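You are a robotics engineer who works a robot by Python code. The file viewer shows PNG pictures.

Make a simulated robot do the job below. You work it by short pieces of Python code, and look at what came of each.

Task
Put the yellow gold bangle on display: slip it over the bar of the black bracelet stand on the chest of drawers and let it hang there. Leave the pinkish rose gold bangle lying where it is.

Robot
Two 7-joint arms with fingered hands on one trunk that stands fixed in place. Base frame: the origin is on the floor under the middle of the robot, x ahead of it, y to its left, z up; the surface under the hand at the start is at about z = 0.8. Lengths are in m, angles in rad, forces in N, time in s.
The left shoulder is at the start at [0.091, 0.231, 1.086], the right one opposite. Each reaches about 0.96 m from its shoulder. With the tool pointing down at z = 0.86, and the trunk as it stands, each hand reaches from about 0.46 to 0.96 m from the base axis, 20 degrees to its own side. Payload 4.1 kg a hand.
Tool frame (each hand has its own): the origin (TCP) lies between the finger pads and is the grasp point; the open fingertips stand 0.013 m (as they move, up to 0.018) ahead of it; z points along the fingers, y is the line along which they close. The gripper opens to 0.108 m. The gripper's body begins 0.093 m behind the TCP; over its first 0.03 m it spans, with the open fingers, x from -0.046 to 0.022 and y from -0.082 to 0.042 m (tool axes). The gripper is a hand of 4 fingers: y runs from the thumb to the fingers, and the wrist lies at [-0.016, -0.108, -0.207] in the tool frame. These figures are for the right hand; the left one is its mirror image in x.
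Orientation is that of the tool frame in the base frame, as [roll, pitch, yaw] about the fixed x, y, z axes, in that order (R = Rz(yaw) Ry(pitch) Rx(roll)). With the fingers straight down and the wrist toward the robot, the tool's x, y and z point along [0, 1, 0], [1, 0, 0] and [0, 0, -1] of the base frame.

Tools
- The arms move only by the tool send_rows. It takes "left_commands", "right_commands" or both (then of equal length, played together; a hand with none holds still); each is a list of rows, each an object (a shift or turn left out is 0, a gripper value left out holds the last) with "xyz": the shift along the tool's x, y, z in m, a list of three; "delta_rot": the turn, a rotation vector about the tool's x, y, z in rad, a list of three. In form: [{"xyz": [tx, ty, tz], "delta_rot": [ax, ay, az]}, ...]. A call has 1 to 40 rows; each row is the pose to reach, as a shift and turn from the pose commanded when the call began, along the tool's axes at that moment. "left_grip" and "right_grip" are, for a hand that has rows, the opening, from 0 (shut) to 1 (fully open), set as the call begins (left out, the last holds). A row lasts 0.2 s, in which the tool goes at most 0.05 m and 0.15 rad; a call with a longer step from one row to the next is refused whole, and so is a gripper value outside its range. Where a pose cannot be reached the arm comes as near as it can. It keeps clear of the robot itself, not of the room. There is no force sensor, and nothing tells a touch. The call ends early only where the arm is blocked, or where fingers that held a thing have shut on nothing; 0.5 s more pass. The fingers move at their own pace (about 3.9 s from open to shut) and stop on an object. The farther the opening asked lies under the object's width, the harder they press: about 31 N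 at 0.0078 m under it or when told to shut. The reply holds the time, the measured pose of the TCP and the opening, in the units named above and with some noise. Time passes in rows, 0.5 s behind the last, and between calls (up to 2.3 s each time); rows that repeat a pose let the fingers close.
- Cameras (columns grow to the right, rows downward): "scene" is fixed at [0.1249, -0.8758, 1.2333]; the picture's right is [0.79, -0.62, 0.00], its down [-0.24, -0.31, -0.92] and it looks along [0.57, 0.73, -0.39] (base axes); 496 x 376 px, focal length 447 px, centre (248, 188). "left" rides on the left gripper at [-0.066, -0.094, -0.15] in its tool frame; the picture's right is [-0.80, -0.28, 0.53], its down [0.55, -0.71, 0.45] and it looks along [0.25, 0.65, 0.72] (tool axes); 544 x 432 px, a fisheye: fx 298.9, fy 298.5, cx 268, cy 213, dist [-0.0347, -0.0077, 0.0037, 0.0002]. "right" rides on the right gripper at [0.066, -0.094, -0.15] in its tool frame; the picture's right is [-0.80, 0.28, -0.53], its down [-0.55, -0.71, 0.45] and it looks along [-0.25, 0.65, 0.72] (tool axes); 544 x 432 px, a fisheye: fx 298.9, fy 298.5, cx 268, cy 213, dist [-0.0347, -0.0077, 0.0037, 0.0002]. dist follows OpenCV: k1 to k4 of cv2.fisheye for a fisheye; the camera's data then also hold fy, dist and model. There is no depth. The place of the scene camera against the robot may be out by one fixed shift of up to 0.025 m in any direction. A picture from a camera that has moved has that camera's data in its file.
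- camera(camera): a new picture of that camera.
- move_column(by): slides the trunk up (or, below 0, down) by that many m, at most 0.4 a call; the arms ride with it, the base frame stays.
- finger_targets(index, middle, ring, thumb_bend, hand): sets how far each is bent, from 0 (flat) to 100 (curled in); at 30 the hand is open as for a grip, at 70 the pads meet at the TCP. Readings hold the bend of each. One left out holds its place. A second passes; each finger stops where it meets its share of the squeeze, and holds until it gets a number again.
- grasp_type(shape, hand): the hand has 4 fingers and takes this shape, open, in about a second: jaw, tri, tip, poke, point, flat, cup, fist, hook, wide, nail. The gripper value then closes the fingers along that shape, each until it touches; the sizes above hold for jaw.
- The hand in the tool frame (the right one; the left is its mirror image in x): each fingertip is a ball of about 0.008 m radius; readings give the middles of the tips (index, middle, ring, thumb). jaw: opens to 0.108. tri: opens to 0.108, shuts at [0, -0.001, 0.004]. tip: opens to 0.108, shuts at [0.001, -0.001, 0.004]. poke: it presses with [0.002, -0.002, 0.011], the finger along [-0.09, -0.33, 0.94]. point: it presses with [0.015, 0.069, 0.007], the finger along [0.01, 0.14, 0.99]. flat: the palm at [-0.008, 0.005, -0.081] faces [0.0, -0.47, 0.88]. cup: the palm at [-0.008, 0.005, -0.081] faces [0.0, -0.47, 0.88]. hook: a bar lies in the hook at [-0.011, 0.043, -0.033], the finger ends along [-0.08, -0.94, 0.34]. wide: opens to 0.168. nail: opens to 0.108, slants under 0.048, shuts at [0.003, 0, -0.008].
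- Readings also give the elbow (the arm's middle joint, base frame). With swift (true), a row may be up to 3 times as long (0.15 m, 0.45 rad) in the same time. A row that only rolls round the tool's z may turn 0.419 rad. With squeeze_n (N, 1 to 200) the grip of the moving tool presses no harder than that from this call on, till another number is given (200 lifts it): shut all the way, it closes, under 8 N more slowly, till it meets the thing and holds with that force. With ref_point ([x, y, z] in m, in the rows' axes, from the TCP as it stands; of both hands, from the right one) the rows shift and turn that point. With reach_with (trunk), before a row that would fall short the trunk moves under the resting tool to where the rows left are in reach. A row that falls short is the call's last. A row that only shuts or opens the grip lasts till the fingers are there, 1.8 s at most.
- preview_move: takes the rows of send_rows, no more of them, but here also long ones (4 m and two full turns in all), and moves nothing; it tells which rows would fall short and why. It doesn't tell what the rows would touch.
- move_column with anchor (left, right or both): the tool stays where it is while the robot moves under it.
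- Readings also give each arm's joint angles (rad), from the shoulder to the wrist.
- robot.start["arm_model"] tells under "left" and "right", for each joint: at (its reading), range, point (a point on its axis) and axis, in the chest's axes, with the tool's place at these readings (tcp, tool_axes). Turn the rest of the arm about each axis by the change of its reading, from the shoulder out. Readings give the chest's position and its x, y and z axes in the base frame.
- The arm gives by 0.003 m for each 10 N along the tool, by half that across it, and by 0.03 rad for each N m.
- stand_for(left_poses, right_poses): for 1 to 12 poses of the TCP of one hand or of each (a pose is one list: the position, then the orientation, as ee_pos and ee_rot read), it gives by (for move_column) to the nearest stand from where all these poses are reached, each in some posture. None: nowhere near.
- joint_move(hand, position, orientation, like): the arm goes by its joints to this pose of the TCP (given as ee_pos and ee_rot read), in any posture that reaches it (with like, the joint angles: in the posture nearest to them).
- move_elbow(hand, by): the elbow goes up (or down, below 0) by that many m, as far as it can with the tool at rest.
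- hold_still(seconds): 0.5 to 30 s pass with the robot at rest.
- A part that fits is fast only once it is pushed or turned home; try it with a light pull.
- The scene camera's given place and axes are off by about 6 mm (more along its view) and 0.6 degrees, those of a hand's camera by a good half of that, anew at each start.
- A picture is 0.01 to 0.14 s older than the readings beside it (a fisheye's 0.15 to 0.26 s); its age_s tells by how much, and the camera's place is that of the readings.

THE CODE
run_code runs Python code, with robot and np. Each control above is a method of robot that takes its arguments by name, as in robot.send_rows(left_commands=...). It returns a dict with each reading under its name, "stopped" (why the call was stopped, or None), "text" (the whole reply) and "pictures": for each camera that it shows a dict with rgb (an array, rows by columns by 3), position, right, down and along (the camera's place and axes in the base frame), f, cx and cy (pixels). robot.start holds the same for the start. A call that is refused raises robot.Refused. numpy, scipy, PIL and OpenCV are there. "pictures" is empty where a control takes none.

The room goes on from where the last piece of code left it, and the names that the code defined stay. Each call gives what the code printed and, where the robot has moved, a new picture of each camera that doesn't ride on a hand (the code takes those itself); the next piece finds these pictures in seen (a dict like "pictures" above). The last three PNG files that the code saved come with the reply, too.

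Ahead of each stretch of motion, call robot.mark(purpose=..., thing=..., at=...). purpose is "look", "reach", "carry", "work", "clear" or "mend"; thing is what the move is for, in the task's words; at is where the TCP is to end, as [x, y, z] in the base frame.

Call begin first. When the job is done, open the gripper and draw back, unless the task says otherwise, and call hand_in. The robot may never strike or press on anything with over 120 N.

Request:
begin()

```text
The code runs in /workdir/runs/start0.
time: 0.0
left_ee_pos: [0.5814, -0.0594, 1.0756]
left_ee_rot: [-3.14, 0.001, 1.57]
left_finger_gap: 0.1075
left_shape: jaw
left_bend: [30.0, 30.0, 30.0, 30.0]
left_fingertips: [[-0.0093, 0.0598, 0.004], [0.0099, 0.0612, 0.0037], [0.028, 0.0617, 0.0], [0.0074, -0.0602, 0.0023]]
left_joint angles: [1.908, 0.642, -1.164, 1.562, -1.792, 1.628, -1.831]
left_elbow: [0.435, 0.2905, 1.2463]
right_ee_pos: [0.4439, -0.5085, 1.0843]
right_ee_rot: [-3.139, -0.003, 1.571]
right_finger_gap: 0.108
right_shape: jaw
right_bend: [30.0, 30.0, 30.0, 30.0]
right_fingertips: [[0.0096, 0.0616, 0.0036], [-0.0105, 0.0622, 0.0033], [-0.0284, 0.0623, 0.0], [-0.0071, -0.061, 0.0019]]
right_joint angles: [-0.026, 1.553, 0.773, 2.173, 1.618, -1.658, 0.586]
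right_elbow: [0.0877, -0.6246, 1.073]
trunk travel left (down, up): [-0.565, 0.375]
chest position: [0.0034, -0.0013, 1.0569]
chest axes: [[1.0, -0.0004, -0.0033], [0.0004, 1.0, 0.0021], [0.0033, -0.0021, 1.0]]
at 0 s; pictures: scene
```

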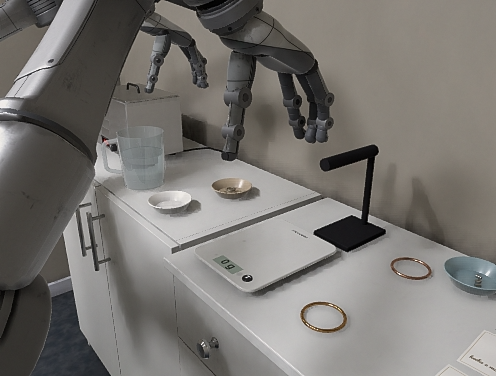

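```python
from PIL import Image
import cv2
print({k:(v if k!='pictures' else None) for k,v in robot.start.items() if k!='text'})
def save(p,name,scale=2,crop=None):
    im=Image.fromarray(p['rgb'])
    if crop: im=im.crop(crop)
    im=im.resize((int(im.width*scale),int(im.height*scale)),Image.BICUBIC)
    im.save(name)
def info(p): print({k:v for k,v in p.items() if k!='rgb'})
S0=robot.start['pictures']['scene']; info(S0)
r=robot.camera(camera='right'); R0=r['pictures']['right']; info(R0)
r=robot.camera(camera='left'); L0=r['pictures']['left']; info(L0)
save(S0,'s.png',4,(250,120,496,376)); save(R0,'r.png'); save(L0,'l.png')
```

```text
{'stopped': None, 'time': 0.0, 'left_ee_pos': [0.5814, -0.0594, 1.0756], 'left_ee_rot': [-3.14, 0.001, 1.57], 'left_finger_gap': 0.1075, 'left_shape': 'jaw', 'left_bend': [30.0, 30.0, 30.0, 30.0], 'left_fingertips': [[-0.0093, 0.0598, 0.004], [0.0099, 0.0612, 0.0037], [0.028, 0.0617, 0.0], [0.0074, -0.0602, 0.0023]], 'left_joint angles': [1.908, 0.642, -1.164, 1.562, -1.792, 1.628, -1.831], 'left_elbow': [0.435, 0.2905, 1.2463], 'right_ee_pos': [0.4439, -0.5085, 1.0843], 'right_ee_rot': [-3.139, -0.003, 1.571], 'right_finger_gap': 0.108, 'right_shape': 'jaw', 'right_bend': [30.0, 30.0, 30.0, 30.0], 'right_fingertips': [[0.0096, 0.0616, 0.0036], [-0.0105, 0.0622, 0.0033], [-0.0284, 0.0623, 0.0], [-0.0071, -0.061, 0.0019]], 'right_joint angles': [-0.026, 1.553, 0.773, 2.173, 1.618, -1.658, 0.586], 'right_elbow': [0.0877, -0.6246, 1.073], 'trunk travel left (down, up)': [-0.565, 0.375], 'chest position': [0.0034, -0.0013, 1.0569], 'chest axes': [[1.0, -0.0004, -0.0033], [0.0004, 1.0, 0.0021], [0.0033, -0.0021, 1.0]], 'pictures': None, 'arm_model': {'left': {'at': [1.90764, 0.64263, -1.16501, 1.56137, -1.79315, 1.62769, -1.83033], 'range': [[-1.15192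, 2.96706], [-0.40143, 2.56563], [-2.56563, 2.56563], [0.03491, 2.51327], [-2.86234, 2.86234], [-2.00713, 2.00713], [-3.00197, 3.00197]], 'point': [[0.0665, 0.1679, 0.0002], [0.087, 0.233, 0.0277], [0.1889, 0.2594, 0.0736], [0.4319, 0.2905, 0.1869], [0.4776, 0.1961, 0.2209], [0.4653, -0.0372, 0.2286], [0.4987, -0.0374, 0.1848]], 'axis': [[0.001, -0.956, -0.2935], [-0.3335, -0.277, 0.9011], [-0.8877, -0.2297, -0.3991], [0.4318, -0.1138, -0.8948], [-0.1684, 0.9644, -0.2039], [0.7691, 0.258, 0.5847], [-0.6059, 0.0035, 0.7955]], 'slides': [False, False, False, False, False, False, False], 'tcp': [0.5746, -0.0542, 0.0223], 'tool_axes': [[0.0009, 1.0, -0.0036], [1.0, -0.0009, 0.0052], [0.0052, -0.0036, -1.0]]}, 'right': {'at': [-0.02653, 1.55282, 0.77283, 2.17293, 1.61862, -1.65841, 0.58573], 'range': [[-1.15192, 2.96706], [-0.40143, 2.56563], [-2.56563, 2.56563], [0.03491, 2.51327], [-2.86234, 2.86234], [-2.00713, 2.00713], [-3.00197, 3.00197]], 'point': [[0.0665, -0.1634, 0.0009], [0.066, -0.237, 0.001], [0.065, -0.3519, -0.0008], [0.0859, -0.6204, 0.0165], [0.1629, -0.5883, 0.0886], [0.3278, -0.5185, 0.2388], [0.3611, -0.5187, 0.1951]], 'axis': [[-0.001, -0.9547, 0.2975], [-0.9997, 0.0079, 0.022], [-0.0082, -0.9998, -0.0158], [-0.6823, -0.006, 0.7311], [0.6071, 0.5524, 0.5711], [0.4395, -0.8323, 0.3379], [0.6063, -0.0027, -0.7952]], 'slides': [False, False, False, False, False, False, False], 'tcp': [0.4372, -0.503, 0.0324], 'tool_axes': [[0.0001, 1.0, -0.0033], [1.0, -0.0001, 0.0056], [0.0056, -0.0033, -1.0]]}}}
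{'position': array([ 0.1249, -0.8758,  1.2333]), 'right': array([ 0.7872, -0.6167,  0.    ]), 'down': array([-0.2392, -0.3053, -0.9217]), 'along': array([ 0.5684,  0.7256, -0.3878]), 'f': 446.9, 'cx': 248.0, 'cy': 188.0, 'age_s': 0.103}
{'position': array([ 0.3508, -0.4419,  1.2358]), 'right': array([ 0.2822, -0.7979,  0.5327]), 'down': array([-0.7066, -0.5485, -0.4471]), 'along': array([ 0.6488, -0.2501, -0.7186]), 'f': 298.9, 'cx': 268.0, 'cy': 213.0, 'fy': 298.5, 'dist': array([-0.0347, -0.0077,  0.0037,  0.0002]), 'model': 'fisheye', 'age_s': 0.245}
{'position': array([ 0.4881, -0.1253,  1.2258]), 'right': array([-0.2848, -0.7961, -0.5339]), 'down': array([-0.7059,  0.5511, -0.445 ]), 'along': array([ 0.6486,  0.2501, -0.7189]), 'f': 298.9, 'cx': 268.0, 'cy': 213.0, 'fy': 298.5, 'dist': array([-0.0347, -0.0077,  0.0037,  0.0002]), 'model': 'fisheye', 'age_s': 0.172}
at 0 s; pictures: s.png, r.png, l.png
```

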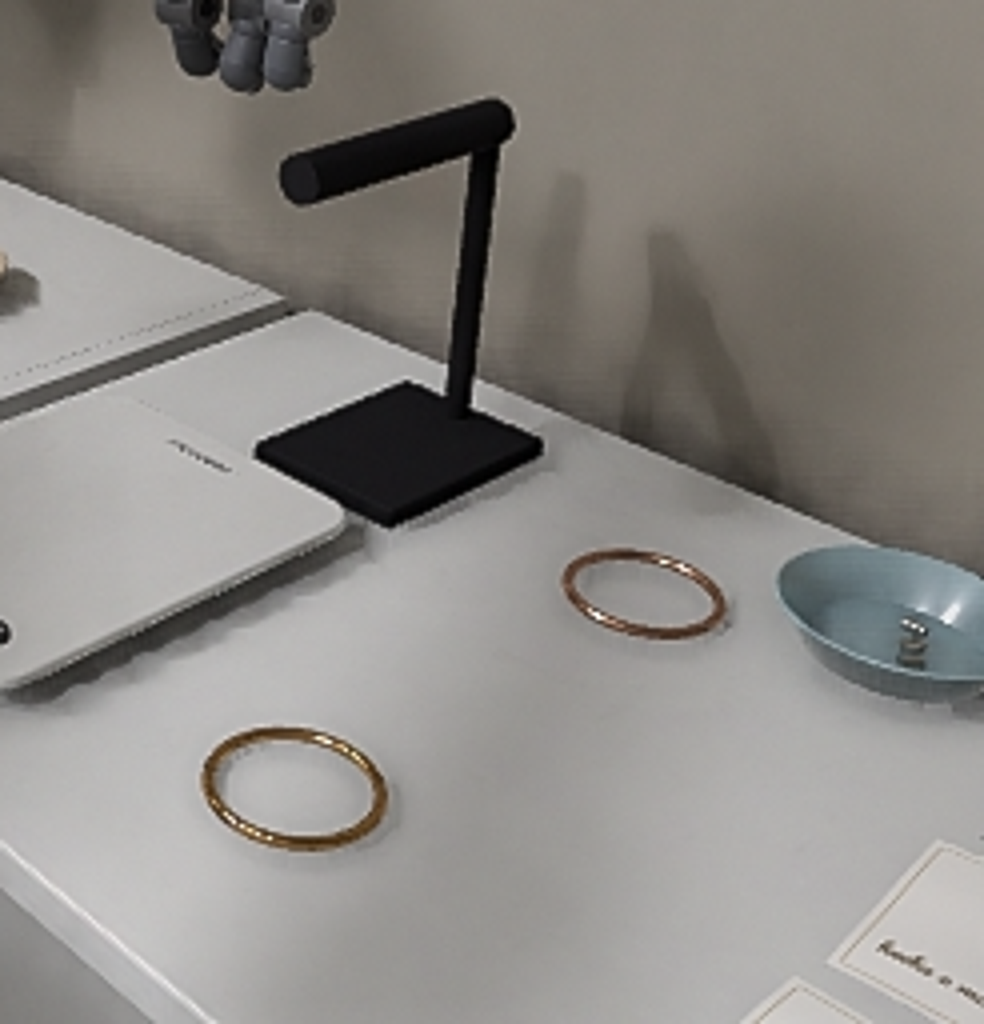

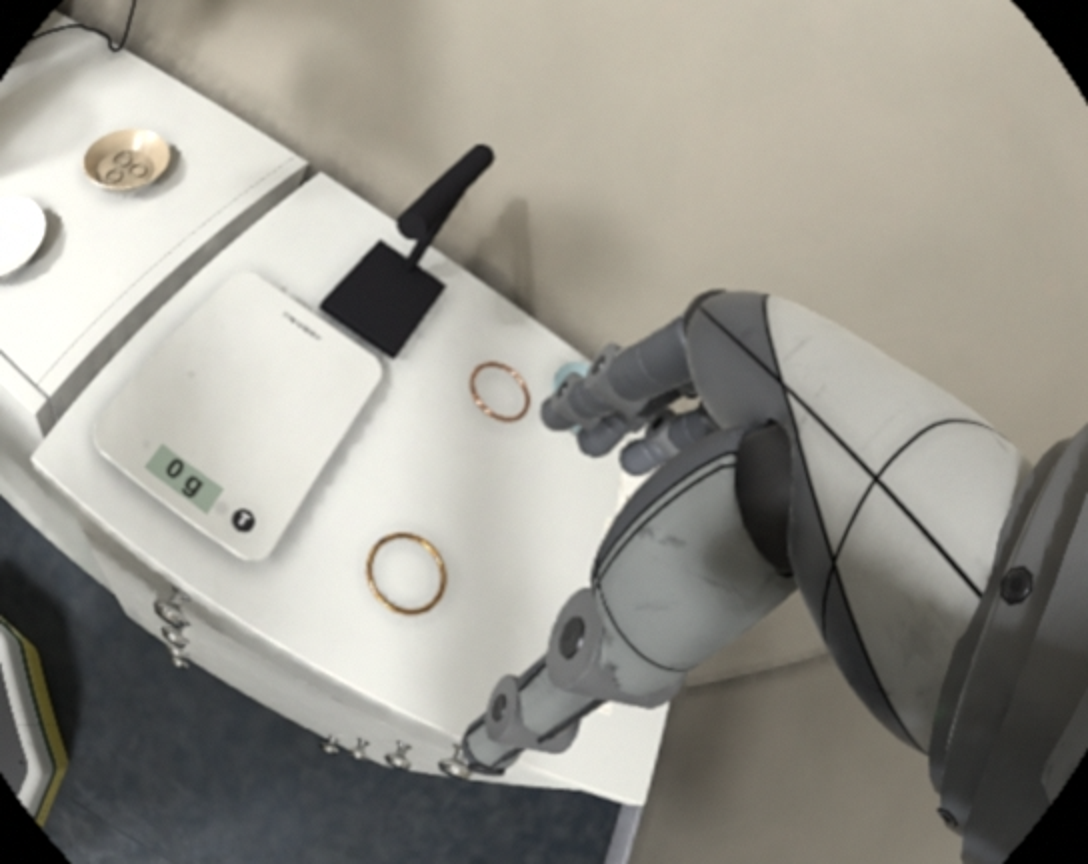

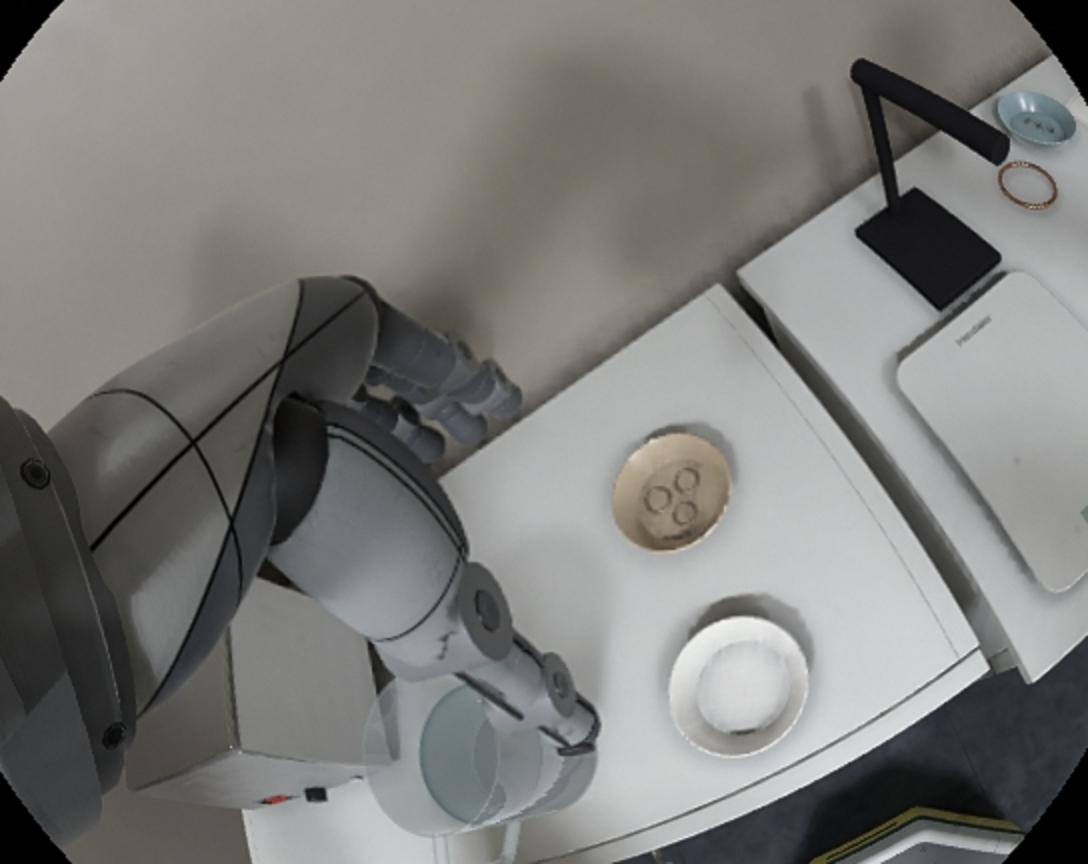

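```python
from scipy.spatial.transform import Rotation as Rot
from scipy.optimize import least_squares
def axes(p):
    A=np.array([p['right'],p['down'],p['along']],float).T
    U,_,Vt=np.linalg.svd(A); return U@Vt
def ray(p,u,v):
    if p.get('model')=='fisheye':
        x=(u-p['cx'])/p['f']; y=(v-p['cy'])/p['fy']; td=np.hypot(x,y); t=td; k=p['dist']
        for _ in range(20): t=td/(1+k[0]*t**2+k[1]*t**4+k[2]*t**6+k[3]*t**8)
        d=np.array([x/td*np.sin(t),y/td*np.sin(t),np.cos(t)])
    else:
        d=np.array([(u-p['cx'])/p['f'],(v-p['cy'])/p['f'],1.]); d/=np.linalg.norm(d)
    return np.array(p['position'],float),axes(p)@d
def proj(p,X):
    X=np.atleast_2d(X); c=(X-p['position'])@axes(p)
    if p.get('model')=='fisheye':
        r=np.hypot(c[:,0],c[:,1]); t=np.arctan2(r,c[:,2]); k=p['dist']
        td=t*(1+k[0]*t**2+k[1]*t**4+k[2]*t**6+k[3]*t**8)
        return np.c_[p['cx']+p['f']*td*c[:,0]/r,p['cy']+p['fy']*td*c[:,1]/r]
    return np.c_[p['cx']+p['f']*c[:,0]/c[:,2],p['cy']+p['f']*c[:,1]/c[:,2]]
def tri(obs):
    A=np.zeros((3,3));b=np.zeros(3);rs=[ray(*o) for o in obs]
    for o,d in rs:
        M=np.eye(3)-np.outer(d,d);A+=M;b+=M@o
    X=np.linalg.solve(A,b)
    return X,[round(float(np.linalg.norm(np.cross(X-o,d))),4) for o,d in rs]
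def onz(p,u,v,z):
    o,d=ray(p,u,v); return o+d*(z-o[2])/d[2]
def zoom(p,name,crop,scale=8,gamma=1.0,pts=None):
    a=(255*(p['rgb']/255.)**gamma).astype(np.uint8)
    x0,y0,x1,y1=crop
    im=cv2.resize(a[y0:y1,x0:x1],None,fx=scale,fy=scale,interpolation=cv2.INTER_CUBIC)
    for x in range((x0+9)//10*10,x1,10):
        X=int((x-x0+.5)*scale); cv2.line(im,(X,0),(X,8),(255,0,0),1); cv2.putText(im,str(x),(X-12,22),0,.4,(255,0,0),1)
    for y in range((y0+9)//10*10,y1,10):
        Y=int((y-y0+.5)*scale); cv2.line(im,(0,Y),(8,Y),(255,0,0),1); cv2.putText(im,str(y),(10,Y+4),0,.4,(255,0,0),1)
    if pts is not None:
        for u,v in pts: cv2.circle(im,(int((u-x0+.5)*scale),int((v-y0+.5)*scale)),2,(0,255,0),-1)
    Image.fromarray(im).save(name)
zoom(S0,'s.png',(300,135,400,260),8,0.6); zoom(R0,'r.png',(150,60,270,190),8,0.6); zoom(L0,'l.png',(415,20,544,160),8,0.6)
```

```text
at 0 s; pictures: s.png, r.png, l.png
```

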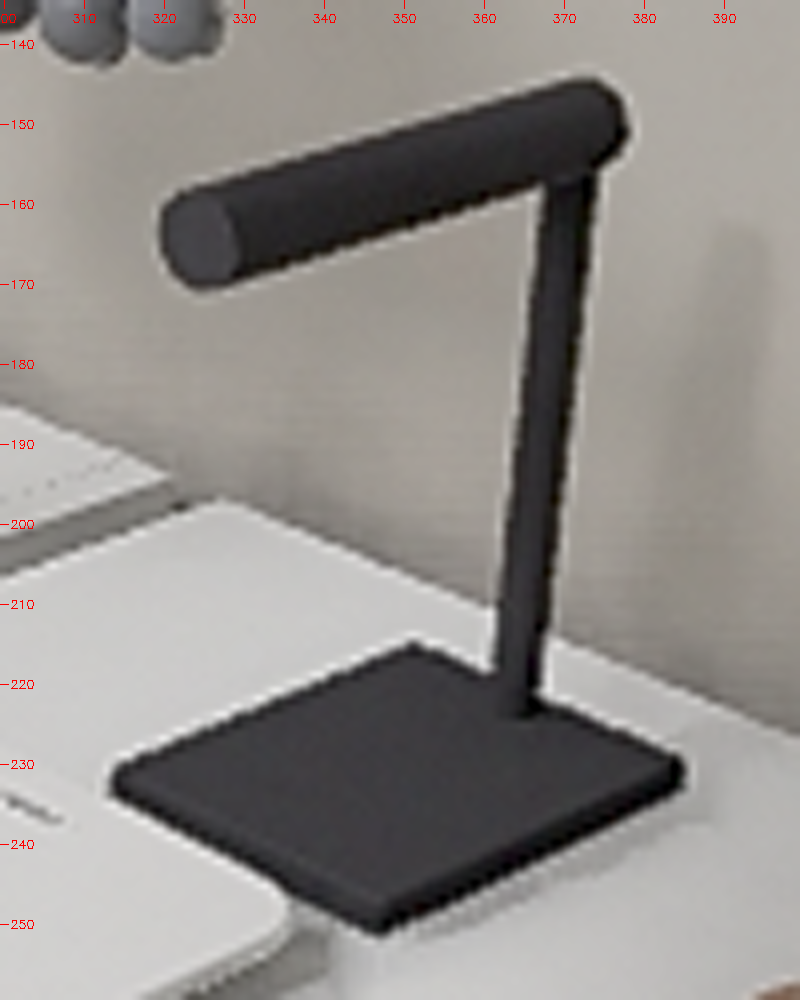

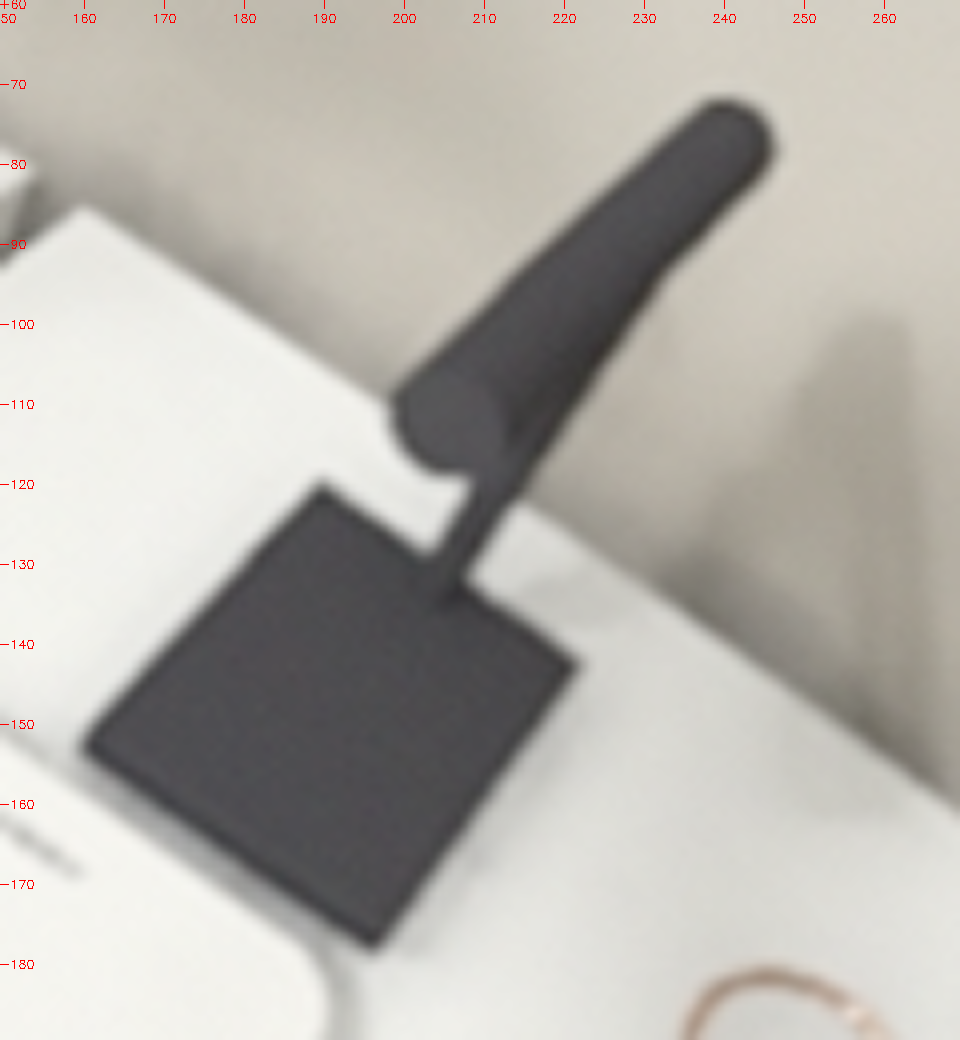

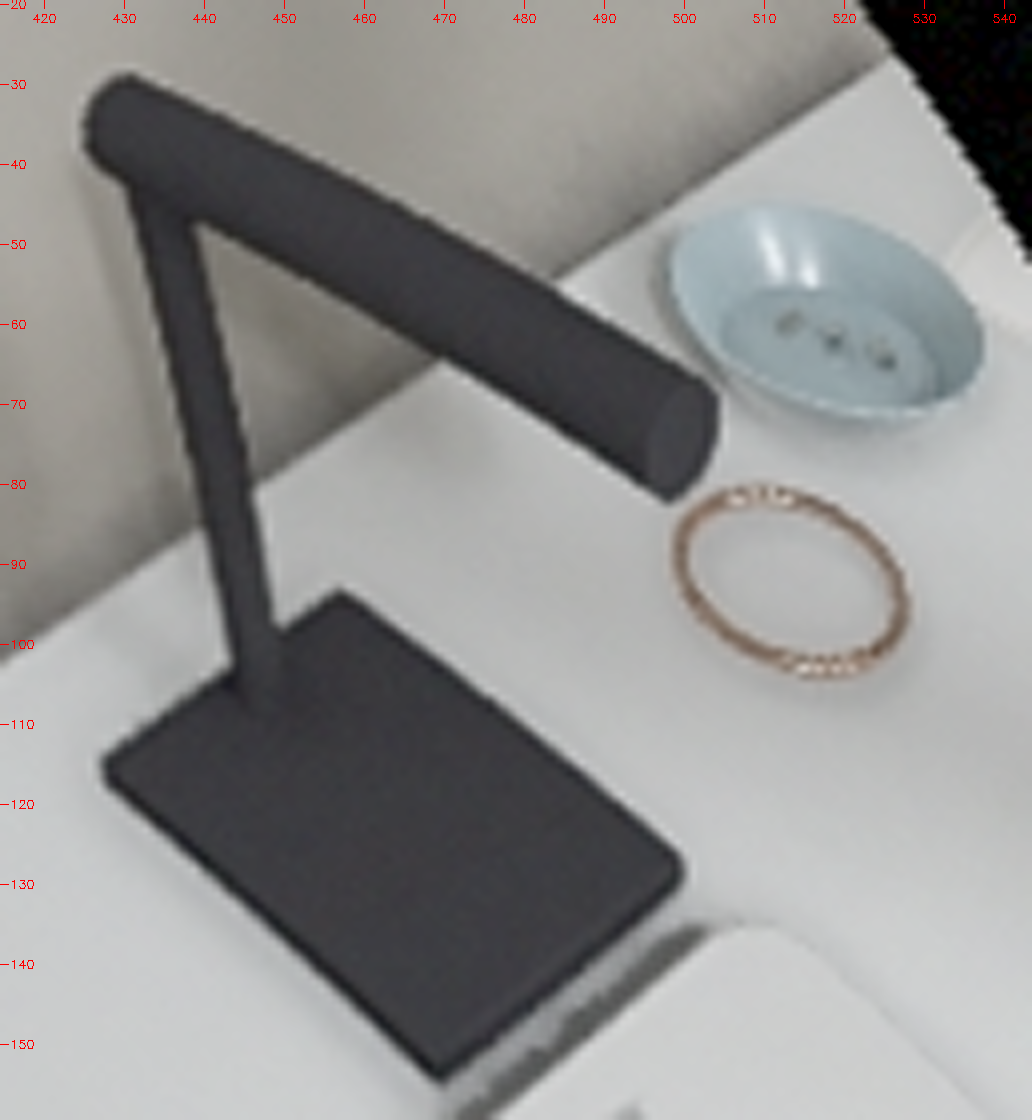

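```python
F={'tip':[(324.6,164.3),(205.6,112),(499.8,75.2)],
'barend':[(373,150),(240.5,77.5),(429,34.5)],
'b_backleft':[(351.5,214.8),(189.9,119.8),(427.3,114.8)],
'b_backright':[(385,229.5),(222,142.3),(457,93)],
'b_frontright':[(346.8,248),(196.6,176.3),(499.6,126.7)],
'b_frontleft':[(313.4,230.7),(160.3,151.3),(470,152.3)],
'chestcorner':[(327.3,196.8),(160,85.2),(368.3,135.8)],
'rose':[(410.6,268),(249.5,195.3),(513.3,92.3)],
}
for k,v in F.items():
    o=[(p,*q) for p,q in zip((S0,R0,L0),v)]
    print(k,'all',*[np.round(x,4) for x in tri(o)],'RL',*[np.round(x,4) for x in tri(o[1:])],'SR',np.round(tri(o[:2])[0],4))
print(tri([(S0,323.4,316.6),(R0,202.8,286)]))
zoom(S0,'s.png',(290,290,360,345),12); zoom(R0,'r.png',(170,255,240,320),12)
```

```text
tip all [ 0.6829 -0.3871  0.9705] [0.0053 0.0059 0.0043] RL [ 0.6911 -0.3921  0.9638] [0.0014 0.0014] SR [ 0.6689 -0.3941  0.9776]
barend all [ 0.821  -0.3859  0.9711] [0.0073 0.0077 0.0072] RL [ 0.8364 -0.3923  0.9638] [0.0035 0.0035] SR [ 0.7994 -0.3945  0.9779]
b_backleft all [ 0.8296 -0.3433  0.8121] [0.0061 0.0072 0.006 ] RL [ 0.8445 -0.348   0.799 ] [0.0026 0.0026] SR [ 0.81   -0.3526  0.8235]
b_backright all [ 0.8284 -0.4289  0.8135] [0.0061 0.0075 0.0071] RL [ 0.8436 -0.4363  0.8005] [0.0038 0.0038] SR [ 0.8096 -0.4353  0.8236]
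b_frontright all [ 0.7128 -0.4288  0.8126] [0.0053 0.0064 0.0069] RL [ 0.7222 -0.4348  0.8018] [0.0042 0.0042] SR [ 0.6992 -0.4336  0.821 ]
b_frontleft all [ 0.7123 -0.3442  0.8122] [0.0054 0.0063 0.0057] RL [ 0.7218 -0.3482  0.8006] [0.003 0.003] SR [ 0.6977 -0.3521  0.8225]
chestcorner all [ 0.8814 -0.2278  0.801 ] [0.0065 0.0057 0.0051] RL [ 0.8953 -0.229   0.791 ] [0.0018 0.0018] SR [ 0.8633 -0.2385  0.8108]
rose all [ 0.7556 -0.535   0.8057] [0.0053 0.0081 0.0069] RL [ 0.7694 -0.5466  0.7899] [0.0034 0.0034] SR [ 0.7392 -0.5387  0.8162]
(array([ 0.5295751 , -0.53404169,  0.81511821]), [0.0002, 0.0002])
at 0 s; pictures: s.png, r.png
```

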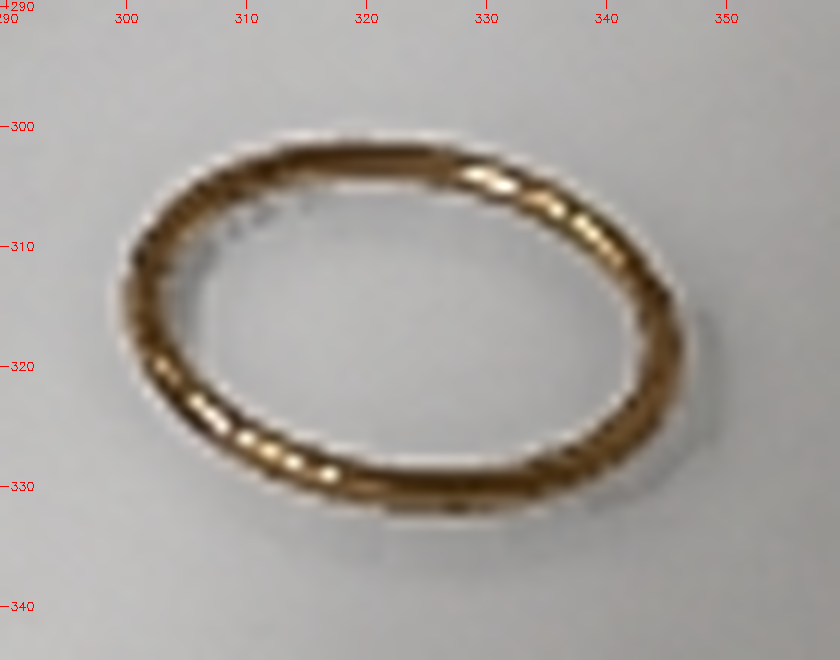

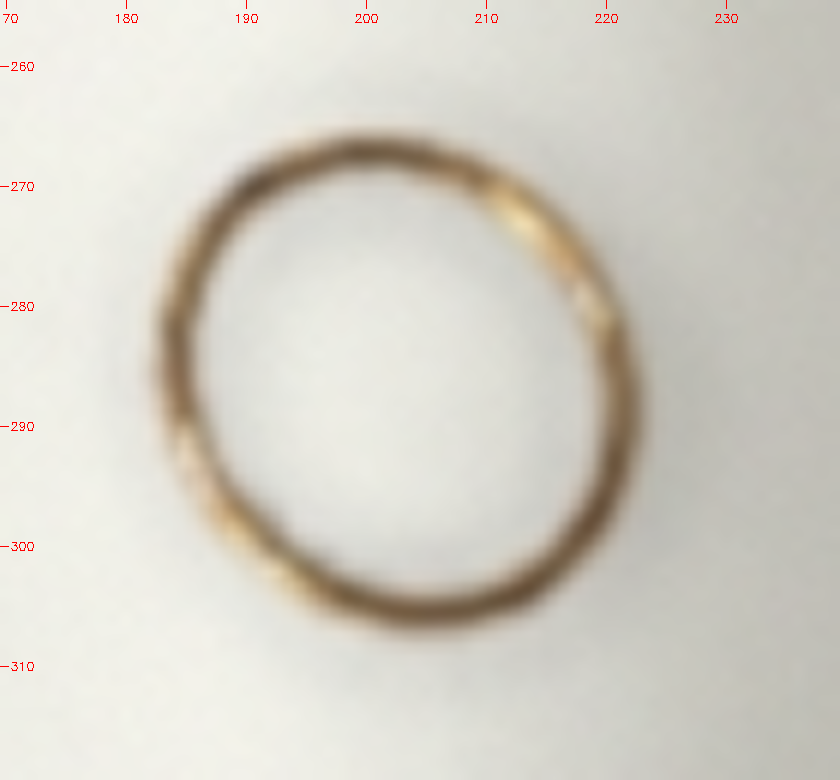

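```python
def avg(cam,n=6):
    ps=[robot.camera(camera=cam) for _ in range(n)]
    p=dict(ps[-1]['pictures'][cam]); p['rgb']=np.mean([q['pictures'][cam]['rgb'] for q in ps],0).round().astype(np.uint8)
    for k in ('position','right','down','along'): p[k]=np.mean([q['pictures'][cam][k] for q in ps],0)
    return p,ps[-1]
S0,r=avg('scene'); R0,_=avg('right'); L0,_=avg('left')
print(r['text'])
def pose(r,h='right'): return np.array(r[h+'_ee_pos']),Rot.from_euler('xyz',r[h+'_ee_rot']).as_matrix()
def tips(r,h='right'):
    p,R=pose(r,h); return p+np.array(r[h+'_fingertips'])@R.T
st=robot.start
zoom(S0,'s.png',(200,30,345,170),7,0.6,pts=proj(S0,tips(st)))
zoom(R0,'r.png',(220,160,360,400),4,0.7,pts=proj(R0,tips(st)))
zoom(L0,'l.png',(170,150,320,390),4,0.6,pts=proj(L0,tips(st,'left')))
print(proj(S0,tips(st)),proj(S0,tips(st,'left')),proj(R0,tips(st)),proj(L0,tips(st,'left')))
```

```text
taken
[[302.66281877 134.82876968]
 [314.88591647 138.22783595]
 [326.26744237 138.97352112]
 [229.77000625 156.66245722]] [[204.68964387  83.25024065]
 [200.34047247  81.83528401]
 [195.96832984  78.97757582]
 [148.99033893  87.56384736]] [[276.50401208 201.5928282 ]
 [297.31144037 215.36481805]
 [317.14039524 225.806593  ]
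 [243.33325454 367.37502679]] [[259.68768369 202.05712758]
 [239.38566566 214.58647264]
 [218.80521219 224.70301808]
 [292.37450766 365.38126605]]
at 0 s; pictures: s.png, r.png, l.png
```

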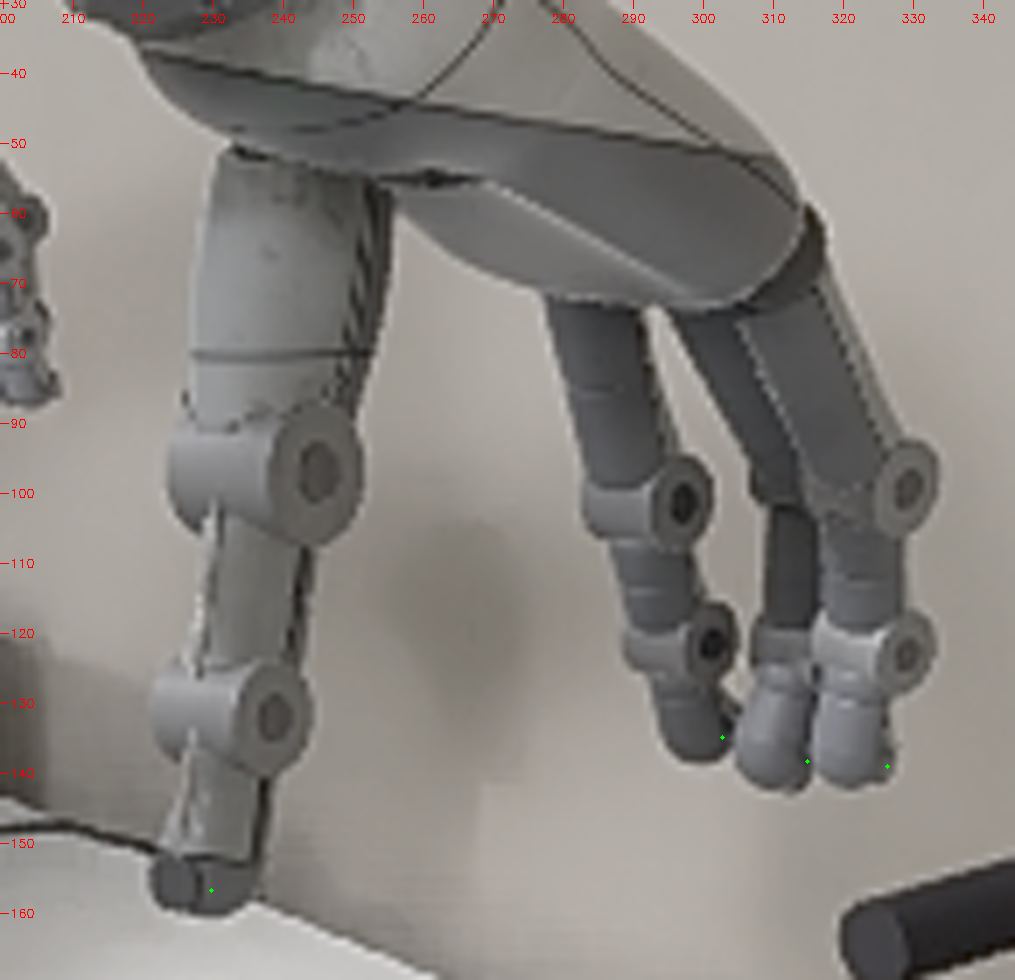

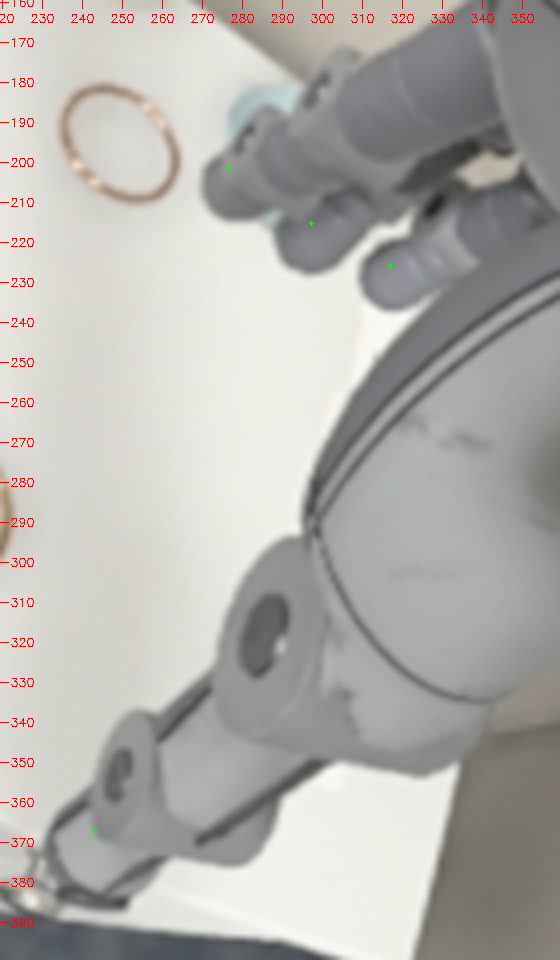

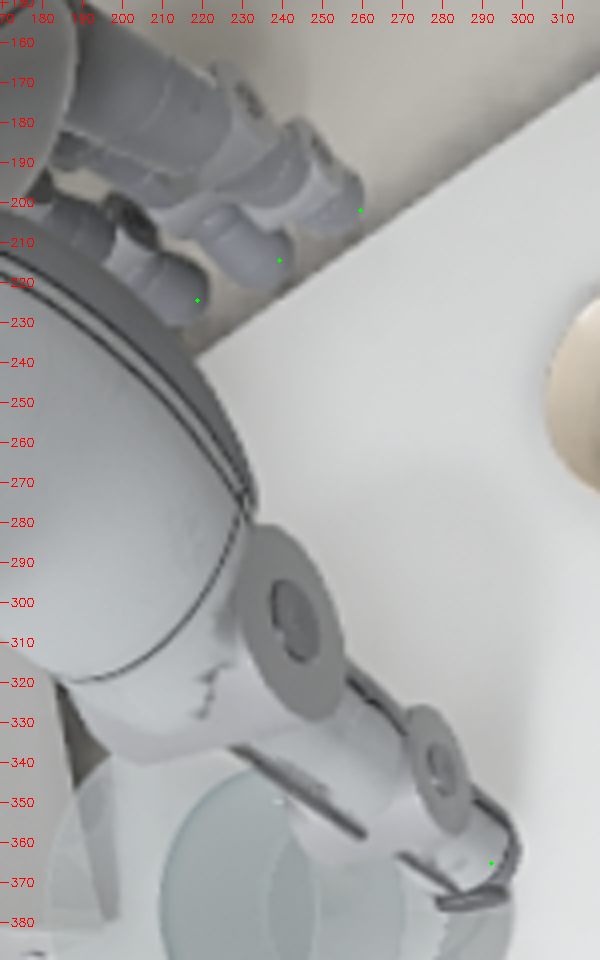

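```python
zoom(S0,'s.png',(135,165,345,305),6,0.8); zoom(R0,'r.png',(0,50,200,300),5,1.5); zoom(L0,'l.png',(295,120,544,390),4,1.0)
```

```text
at 0 s; pictures: s.png, r.png, l.png
```

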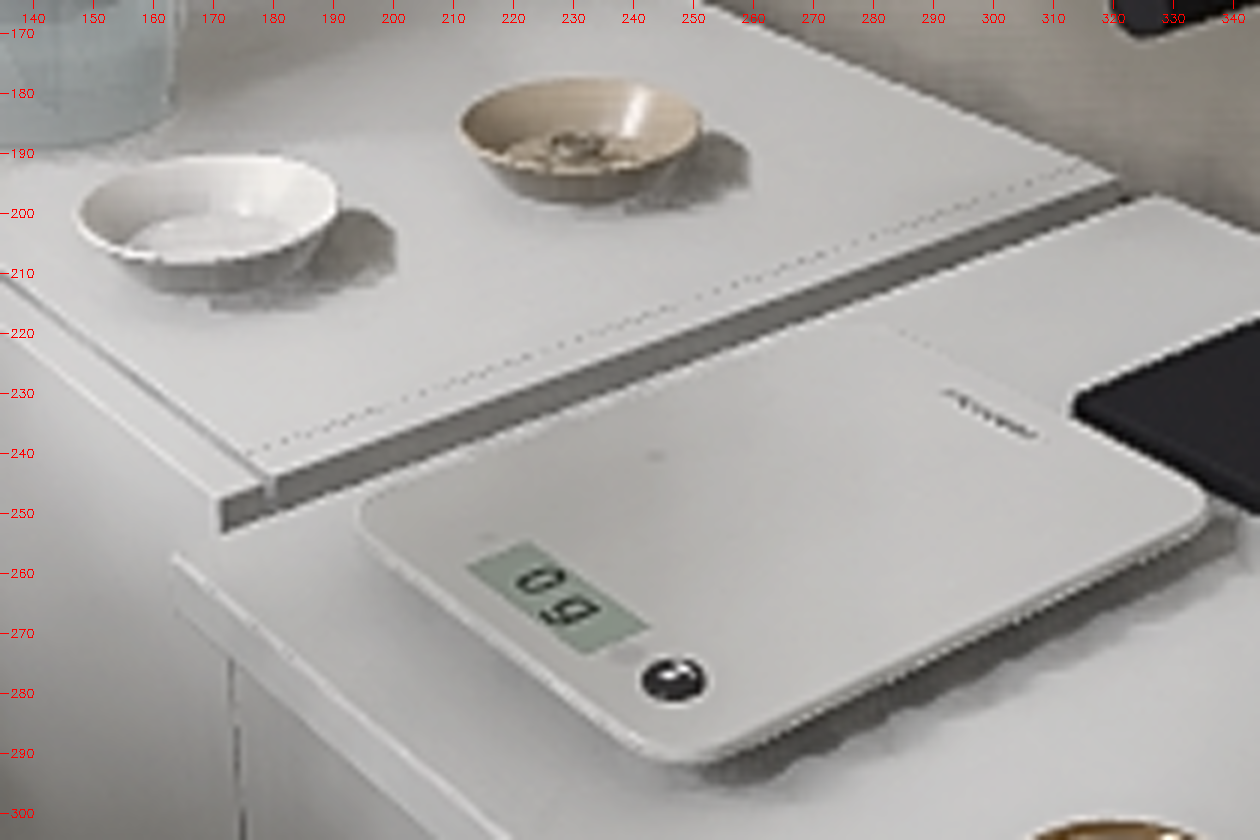

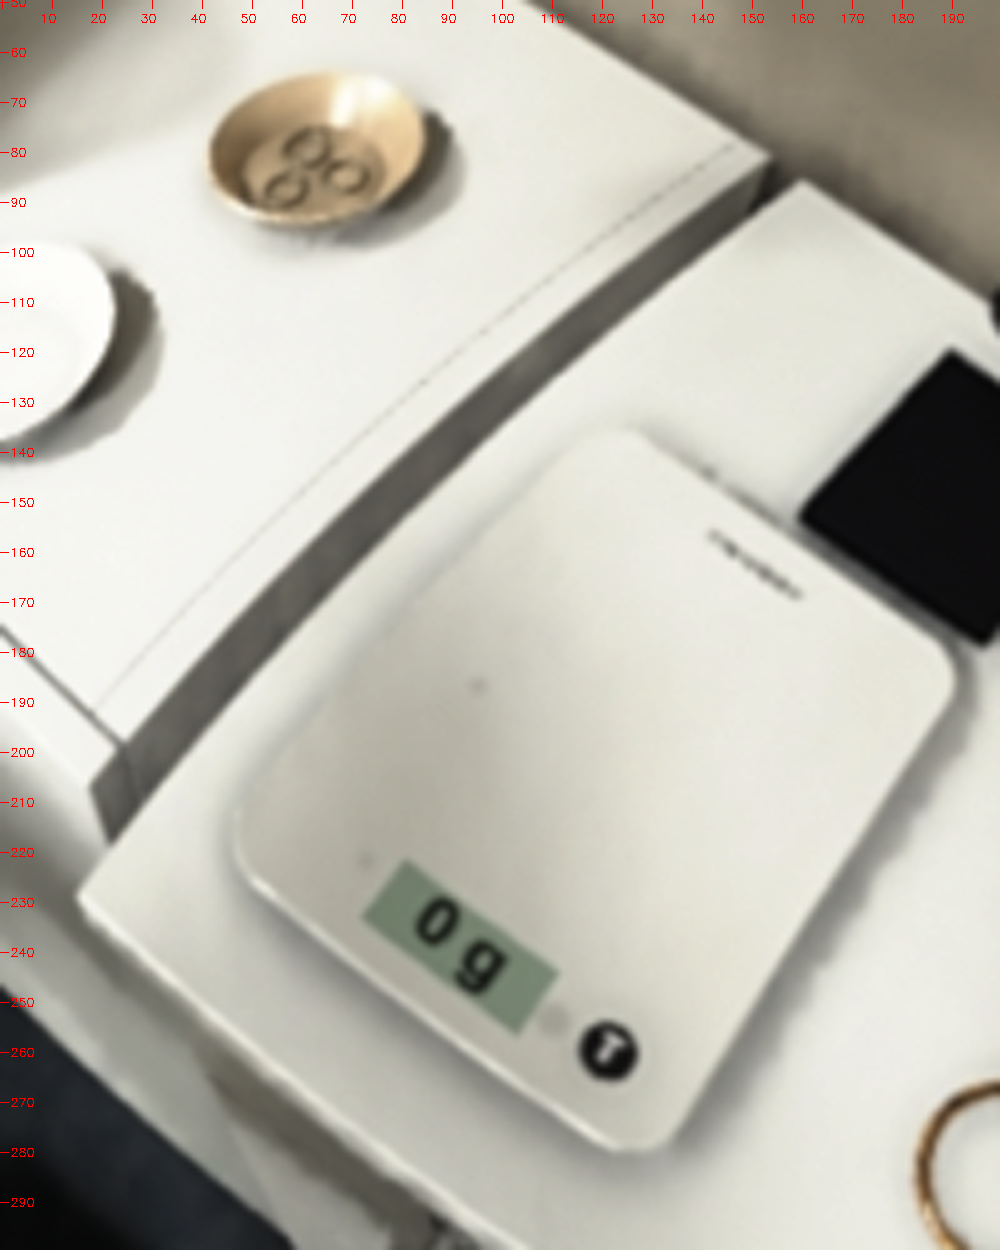

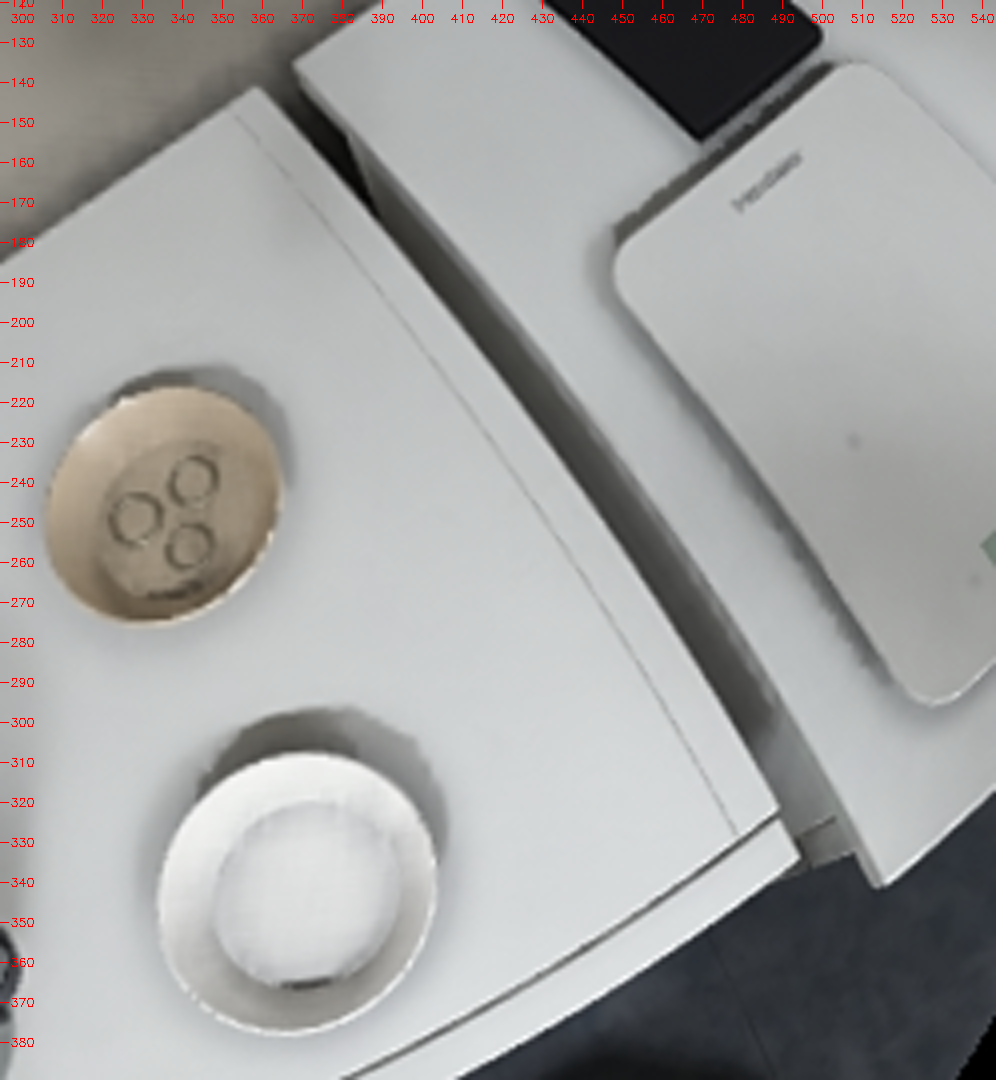

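```python
zoom(S0,'s2.png',(135,40,220,100),12,0.6); zoom(R0,'r2.png',(260,175,345,245),12,1.0); zoom(L0,'l2.png',(190,170,275,240),12,0.7)
```

```text
at 0 s; pictures: s2.png, r2.png, l2.png
```

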